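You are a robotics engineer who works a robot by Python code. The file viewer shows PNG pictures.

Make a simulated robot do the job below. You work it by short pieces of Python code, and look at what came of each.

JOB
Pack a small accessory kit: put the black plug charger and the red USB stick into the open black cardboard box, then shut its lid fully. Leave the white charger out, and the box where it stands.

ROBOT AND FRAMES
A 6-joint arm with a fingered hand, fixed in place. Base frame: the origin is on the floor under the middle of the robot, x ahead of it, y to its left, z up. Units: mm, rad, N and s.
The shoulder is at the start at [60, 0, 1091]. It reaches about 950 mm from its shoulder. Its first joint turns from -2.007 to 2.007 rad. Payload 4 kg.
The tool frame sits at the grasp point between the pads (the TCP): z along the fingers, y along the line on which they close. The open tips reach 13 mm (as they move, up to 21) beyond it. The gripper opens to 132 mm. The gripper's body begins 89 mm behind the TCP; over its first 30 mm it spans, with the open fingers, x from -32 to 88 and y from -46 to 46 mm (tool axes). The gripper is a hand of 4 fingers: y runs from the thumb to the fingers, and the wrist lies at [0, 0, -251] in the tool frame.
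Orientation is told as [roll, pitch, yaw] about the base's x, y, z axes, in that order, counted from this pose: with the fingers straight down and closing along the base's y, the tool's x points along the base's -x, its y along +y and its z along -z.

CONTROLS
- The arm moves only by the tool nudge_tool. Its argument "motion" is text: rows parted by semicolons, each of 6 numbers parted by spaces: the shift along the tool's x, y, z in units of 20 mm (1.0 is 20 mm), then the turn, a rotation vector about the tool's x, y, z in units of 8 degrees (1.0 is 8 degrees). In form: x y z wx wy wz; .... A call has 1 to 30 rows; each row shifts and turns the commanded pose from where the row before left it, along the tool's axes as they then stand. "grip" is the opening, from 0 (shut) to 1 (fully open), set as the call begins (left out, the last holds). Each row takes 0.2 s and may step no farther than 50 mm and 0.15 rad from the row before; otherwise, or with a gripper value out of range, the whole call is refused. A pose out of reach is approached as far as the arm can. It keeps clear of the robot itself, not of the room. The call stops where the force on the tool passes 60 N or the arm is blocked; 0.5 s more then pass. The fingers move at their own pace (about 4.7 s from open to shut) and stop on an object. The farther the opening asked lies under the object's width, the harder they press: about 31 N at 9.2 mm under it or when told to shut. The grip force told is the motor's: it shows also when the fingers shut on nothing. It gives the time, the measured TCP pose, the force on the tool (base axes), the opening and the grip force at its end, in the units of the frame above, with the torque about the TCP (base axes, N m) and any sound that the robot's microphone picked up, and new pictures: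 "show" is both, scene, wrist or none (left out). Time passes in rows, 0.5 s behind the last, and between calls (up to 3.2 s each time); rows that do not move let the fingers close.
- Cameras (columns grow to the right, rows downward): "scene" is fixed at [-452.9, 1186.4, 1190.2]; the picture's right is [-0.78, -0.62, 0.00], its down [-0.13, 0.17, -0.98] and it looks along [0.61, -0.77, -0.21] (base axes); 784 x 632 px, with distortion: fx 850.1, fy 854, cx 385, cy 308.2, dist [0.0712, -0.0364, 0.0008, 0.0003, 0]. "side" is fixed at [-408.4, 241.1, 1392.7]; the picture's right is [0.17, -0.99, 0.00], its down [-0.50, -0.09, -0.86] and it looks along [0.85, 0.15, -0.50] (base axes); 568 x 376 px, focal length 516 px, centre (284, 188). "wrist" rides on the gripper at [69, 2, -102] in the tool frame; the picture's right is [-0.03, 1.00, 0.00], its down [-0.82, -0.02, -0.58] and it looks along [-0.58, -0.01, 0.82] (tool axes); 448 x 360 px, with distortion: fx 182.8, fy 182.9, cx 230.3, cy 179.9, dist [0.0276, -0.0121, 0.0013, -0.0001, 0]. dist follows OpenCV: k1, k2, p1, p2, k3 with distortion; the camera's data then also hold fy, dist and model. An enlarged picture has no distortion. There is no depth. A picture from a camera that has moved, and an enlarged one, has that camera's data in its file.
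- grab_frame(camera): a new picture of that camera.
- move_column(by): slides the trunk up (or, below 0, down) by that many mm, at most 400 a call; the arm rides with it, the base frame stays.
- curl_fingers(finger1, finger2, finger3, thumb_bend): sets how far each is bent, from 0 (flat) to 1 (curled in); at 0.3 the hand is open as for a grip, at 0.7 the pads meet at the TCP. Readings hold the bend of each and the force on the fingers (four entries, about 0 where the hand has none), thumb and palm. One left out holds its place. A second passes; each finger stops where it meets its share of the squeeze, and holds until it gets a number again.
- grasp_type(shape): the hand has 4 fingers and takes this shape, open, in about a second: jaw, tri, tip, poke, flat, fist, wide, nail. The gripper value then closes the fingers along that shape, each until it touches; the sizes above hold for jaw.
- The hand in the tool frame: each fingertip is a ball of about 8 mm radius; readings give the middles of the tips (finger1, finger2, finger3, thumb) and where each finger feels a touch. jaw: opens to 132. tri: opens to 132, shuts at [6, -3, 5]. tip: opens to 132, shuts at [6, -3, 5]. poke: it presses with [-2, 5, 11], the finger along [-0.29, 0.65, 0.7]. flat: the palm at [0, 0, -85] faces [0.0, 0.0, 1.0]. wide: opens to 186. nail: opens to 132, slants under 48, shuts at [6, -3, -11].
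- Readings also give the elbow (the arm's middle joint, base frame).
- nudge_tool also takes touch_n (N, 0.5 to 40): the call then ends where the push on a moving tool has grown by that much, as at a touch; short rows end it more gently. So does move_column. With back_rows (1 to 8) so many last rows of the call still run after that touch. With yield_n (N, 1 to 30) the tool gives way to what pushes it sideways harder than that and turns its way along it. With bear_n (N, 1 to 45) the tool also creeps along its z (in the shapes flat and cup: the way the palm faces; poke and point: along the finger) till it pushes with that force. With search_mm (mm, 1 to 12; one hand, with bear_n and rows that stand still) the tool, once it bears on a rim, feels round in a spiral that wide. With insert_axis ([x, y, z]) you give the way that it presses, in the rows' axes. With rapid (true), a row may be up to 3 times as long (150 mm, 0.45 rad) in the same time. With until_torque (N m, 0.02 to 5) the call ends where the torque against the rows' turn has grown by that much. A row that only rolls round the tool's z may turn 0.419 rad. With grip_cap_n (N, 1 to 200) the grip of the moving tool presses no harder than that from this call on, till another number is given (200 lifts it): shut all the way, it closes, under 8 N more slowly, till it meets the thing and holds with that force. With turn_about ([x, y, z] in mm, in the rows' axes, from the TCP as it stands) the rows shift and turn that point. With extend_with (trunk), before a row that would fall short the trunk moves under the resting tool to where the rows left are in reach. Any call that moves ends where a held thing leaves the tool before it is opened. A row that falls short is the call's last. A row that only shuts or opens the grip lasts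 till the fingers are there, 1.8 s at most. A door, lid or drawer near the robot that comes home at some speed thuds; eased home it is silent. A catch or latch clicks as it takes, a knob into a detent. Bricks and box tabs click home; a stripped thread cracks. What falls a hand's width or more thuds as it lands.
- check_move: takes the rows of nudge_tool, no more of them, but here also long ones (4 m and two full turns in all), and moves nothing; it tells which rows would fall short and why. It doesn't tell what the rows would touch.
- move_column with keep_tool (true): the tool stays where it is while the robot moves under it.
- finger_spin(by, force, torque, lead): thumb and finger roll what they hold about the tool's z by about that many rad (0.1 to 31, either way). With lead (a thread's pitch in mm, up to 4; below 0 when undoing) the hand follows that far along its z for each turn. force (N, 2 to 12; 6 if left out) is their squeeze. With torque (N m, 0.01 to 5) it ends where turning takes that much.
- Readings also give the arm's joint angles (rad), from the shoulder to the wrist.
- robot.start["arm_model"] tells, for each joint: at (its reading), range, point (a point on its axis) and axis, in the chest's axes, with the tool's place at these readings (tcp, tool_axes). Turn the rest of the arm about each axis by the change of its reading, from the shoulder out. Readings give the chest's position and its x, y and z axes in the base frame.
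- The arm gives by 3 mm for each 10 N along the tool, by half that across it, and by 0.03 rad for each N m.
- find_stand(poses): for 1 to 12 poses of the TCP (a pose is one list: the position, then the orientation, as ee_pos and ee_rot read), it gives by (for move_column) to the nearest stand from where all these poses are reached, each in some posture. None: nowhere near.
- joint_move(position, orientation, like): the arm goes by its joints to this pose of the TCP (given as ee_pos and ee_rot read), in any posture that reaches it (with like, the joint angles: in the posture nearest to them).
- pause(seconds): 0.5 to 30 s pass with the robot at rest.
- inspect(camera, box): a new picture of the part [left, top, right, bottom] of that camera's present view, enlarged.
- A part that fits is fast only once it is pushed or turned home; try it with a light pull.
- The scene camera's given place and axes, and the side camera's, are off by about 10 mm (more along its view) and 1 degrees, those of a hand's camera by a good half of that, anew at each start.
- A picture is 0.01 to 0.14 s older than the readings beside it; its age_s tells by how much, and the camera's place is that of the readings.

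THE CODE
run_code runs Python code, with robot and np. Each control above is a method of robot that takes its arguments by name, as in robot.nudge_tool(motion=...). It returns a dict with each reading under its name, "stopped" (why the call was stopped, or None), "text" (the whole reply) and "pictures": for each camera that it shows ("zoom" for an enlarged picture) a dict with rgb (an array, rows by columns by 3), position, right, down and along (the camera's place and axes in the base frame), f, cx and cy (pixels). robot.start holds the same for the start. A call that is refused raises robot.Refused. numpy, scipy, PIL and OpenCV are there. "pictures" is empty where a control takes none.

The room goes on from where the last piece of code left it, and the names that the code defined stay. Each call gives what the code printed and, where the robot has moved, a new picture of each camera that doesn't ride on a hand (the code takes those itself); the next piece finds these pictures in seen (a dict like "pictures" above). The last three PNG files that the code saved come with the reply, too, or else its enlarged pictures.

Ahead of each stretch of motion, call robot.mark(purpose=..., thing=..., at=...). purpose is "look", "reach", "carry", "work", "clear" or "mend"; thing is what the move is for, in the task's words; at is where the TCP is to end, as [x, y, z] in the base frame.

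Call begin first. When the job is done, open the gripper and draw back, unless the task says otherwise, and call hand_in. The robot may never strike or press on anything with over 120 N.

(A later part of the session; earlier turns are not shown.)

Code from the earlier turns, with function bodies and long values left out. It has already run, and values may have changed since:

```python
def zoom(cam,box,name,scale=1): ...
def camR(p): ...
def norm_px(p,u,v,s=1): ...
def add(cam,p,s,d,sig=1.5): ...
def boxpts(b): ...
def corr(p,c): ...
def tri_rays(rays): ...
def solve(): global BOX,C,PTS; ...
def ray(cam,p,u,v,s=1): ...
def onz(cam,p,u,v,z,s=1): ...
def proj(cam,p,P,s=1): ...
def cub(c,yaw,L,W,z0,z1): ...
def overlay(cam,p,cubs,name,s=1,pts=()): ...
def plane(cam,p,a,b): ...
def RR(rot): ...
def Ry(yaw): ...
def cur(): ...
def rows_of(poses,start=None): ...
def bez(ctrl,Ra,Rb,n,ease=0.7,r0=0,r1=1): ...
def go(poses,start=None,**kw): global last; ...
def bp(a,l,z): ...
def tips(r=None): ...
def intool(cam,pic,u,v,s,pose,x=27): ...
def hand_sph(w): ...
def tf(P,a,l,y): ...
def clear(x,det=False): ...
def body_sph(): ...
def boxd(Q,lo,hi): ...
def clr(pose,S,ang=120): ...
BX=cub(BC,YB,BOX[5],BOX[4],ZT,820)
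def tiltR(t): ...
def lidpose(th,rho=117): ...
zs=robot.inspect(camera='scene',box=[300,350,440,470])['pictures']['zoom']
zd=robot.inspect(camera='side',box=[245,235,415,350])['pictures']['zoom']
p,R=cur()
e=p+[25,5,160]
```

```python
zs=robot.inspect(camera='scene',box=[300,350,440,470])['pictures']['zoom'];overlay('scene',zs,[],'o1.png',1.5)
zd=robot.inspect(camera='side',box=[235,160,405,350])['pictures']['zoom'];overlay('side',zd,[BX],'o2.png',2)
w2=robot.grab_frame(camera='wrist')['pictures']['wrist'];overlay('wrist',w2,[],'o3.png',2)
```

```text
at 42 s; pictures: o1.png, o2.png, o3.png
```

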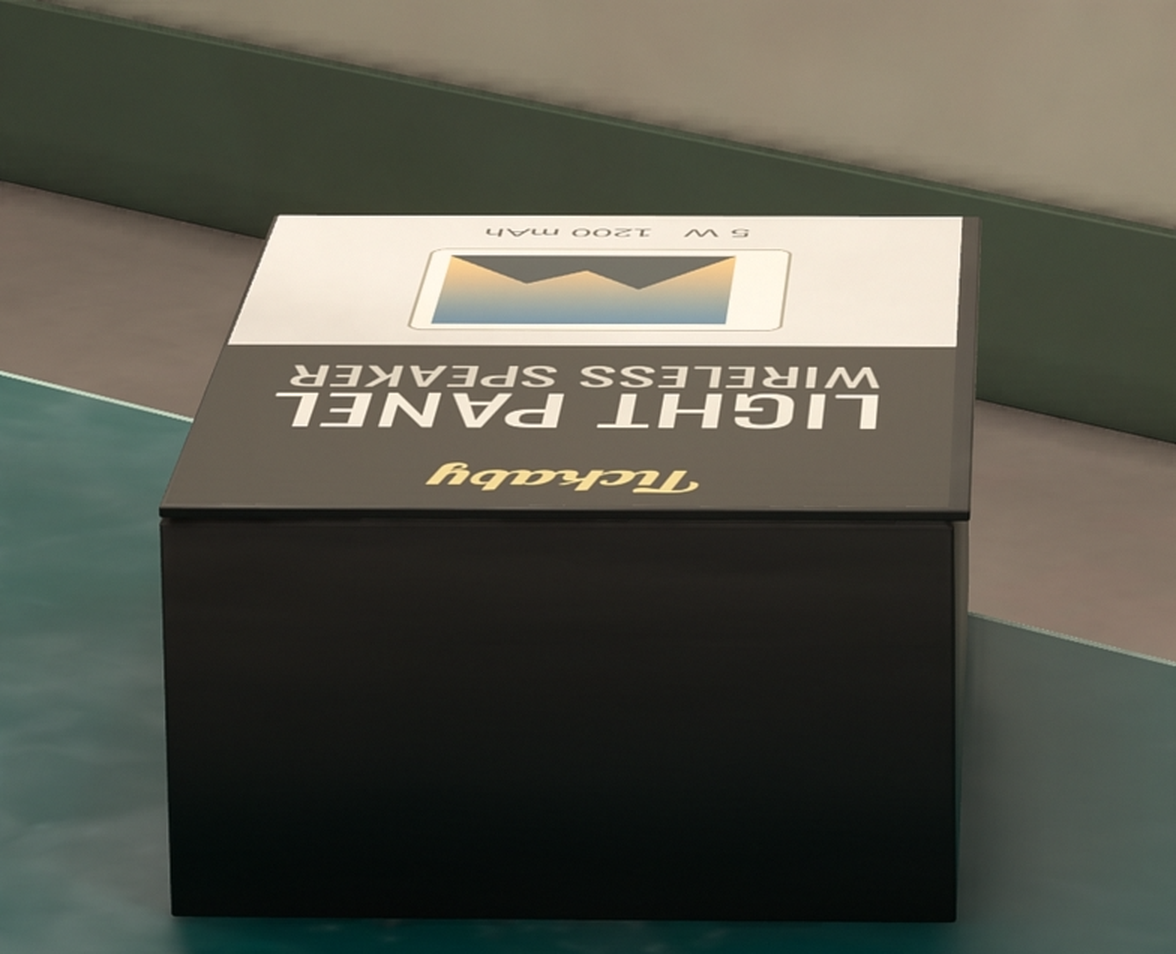

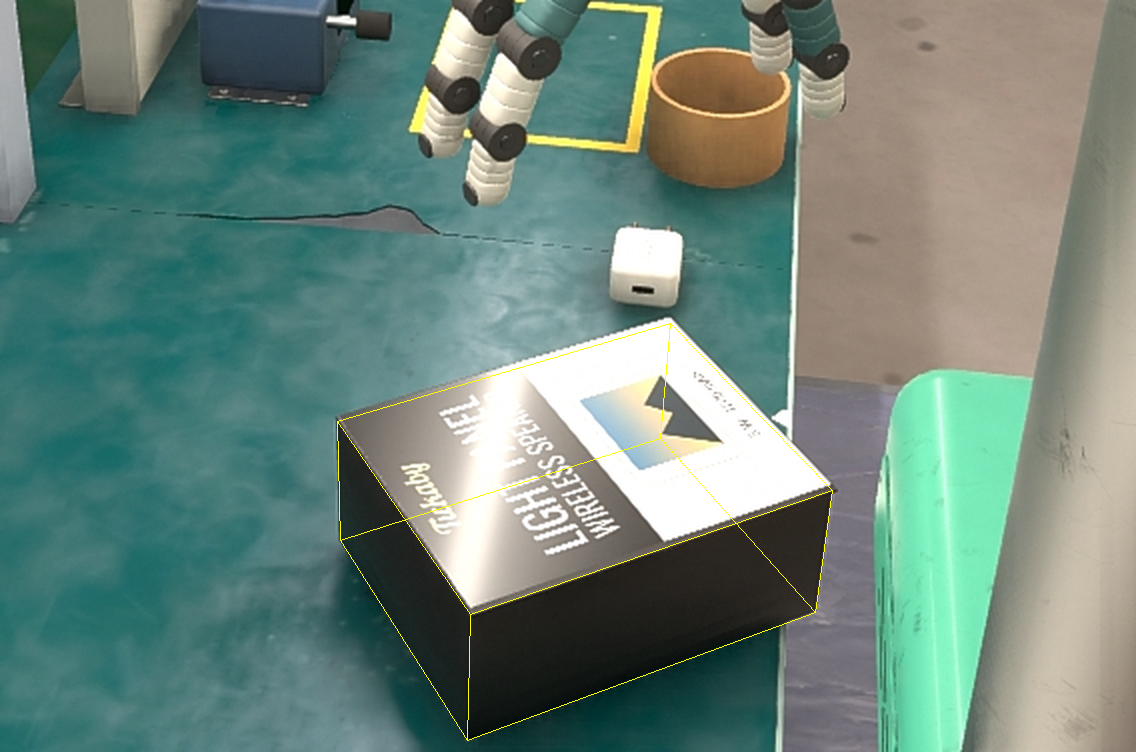

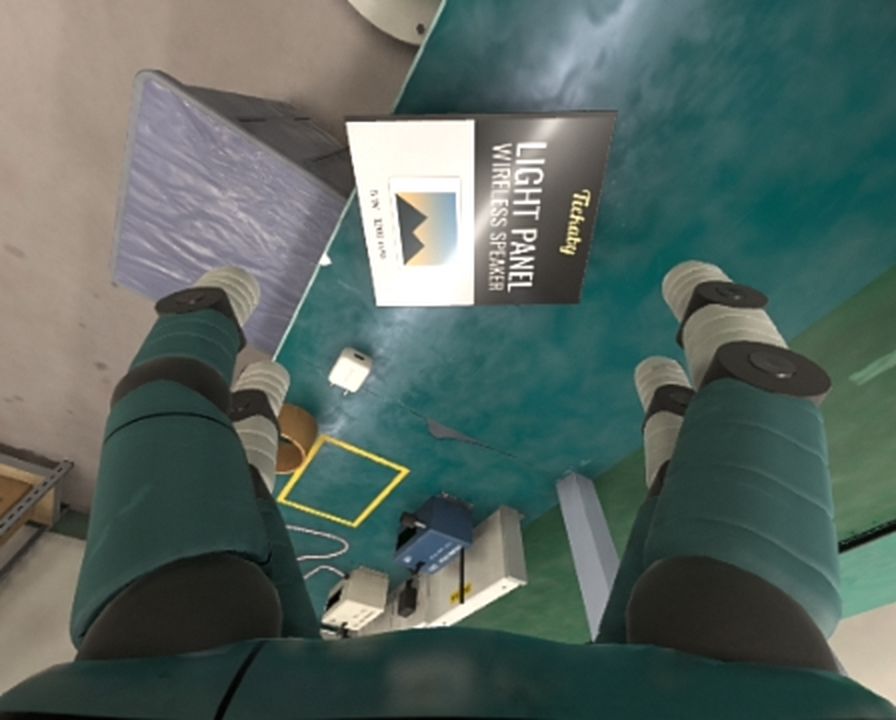

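Request:
hand_in()

```text
Handed in.
```

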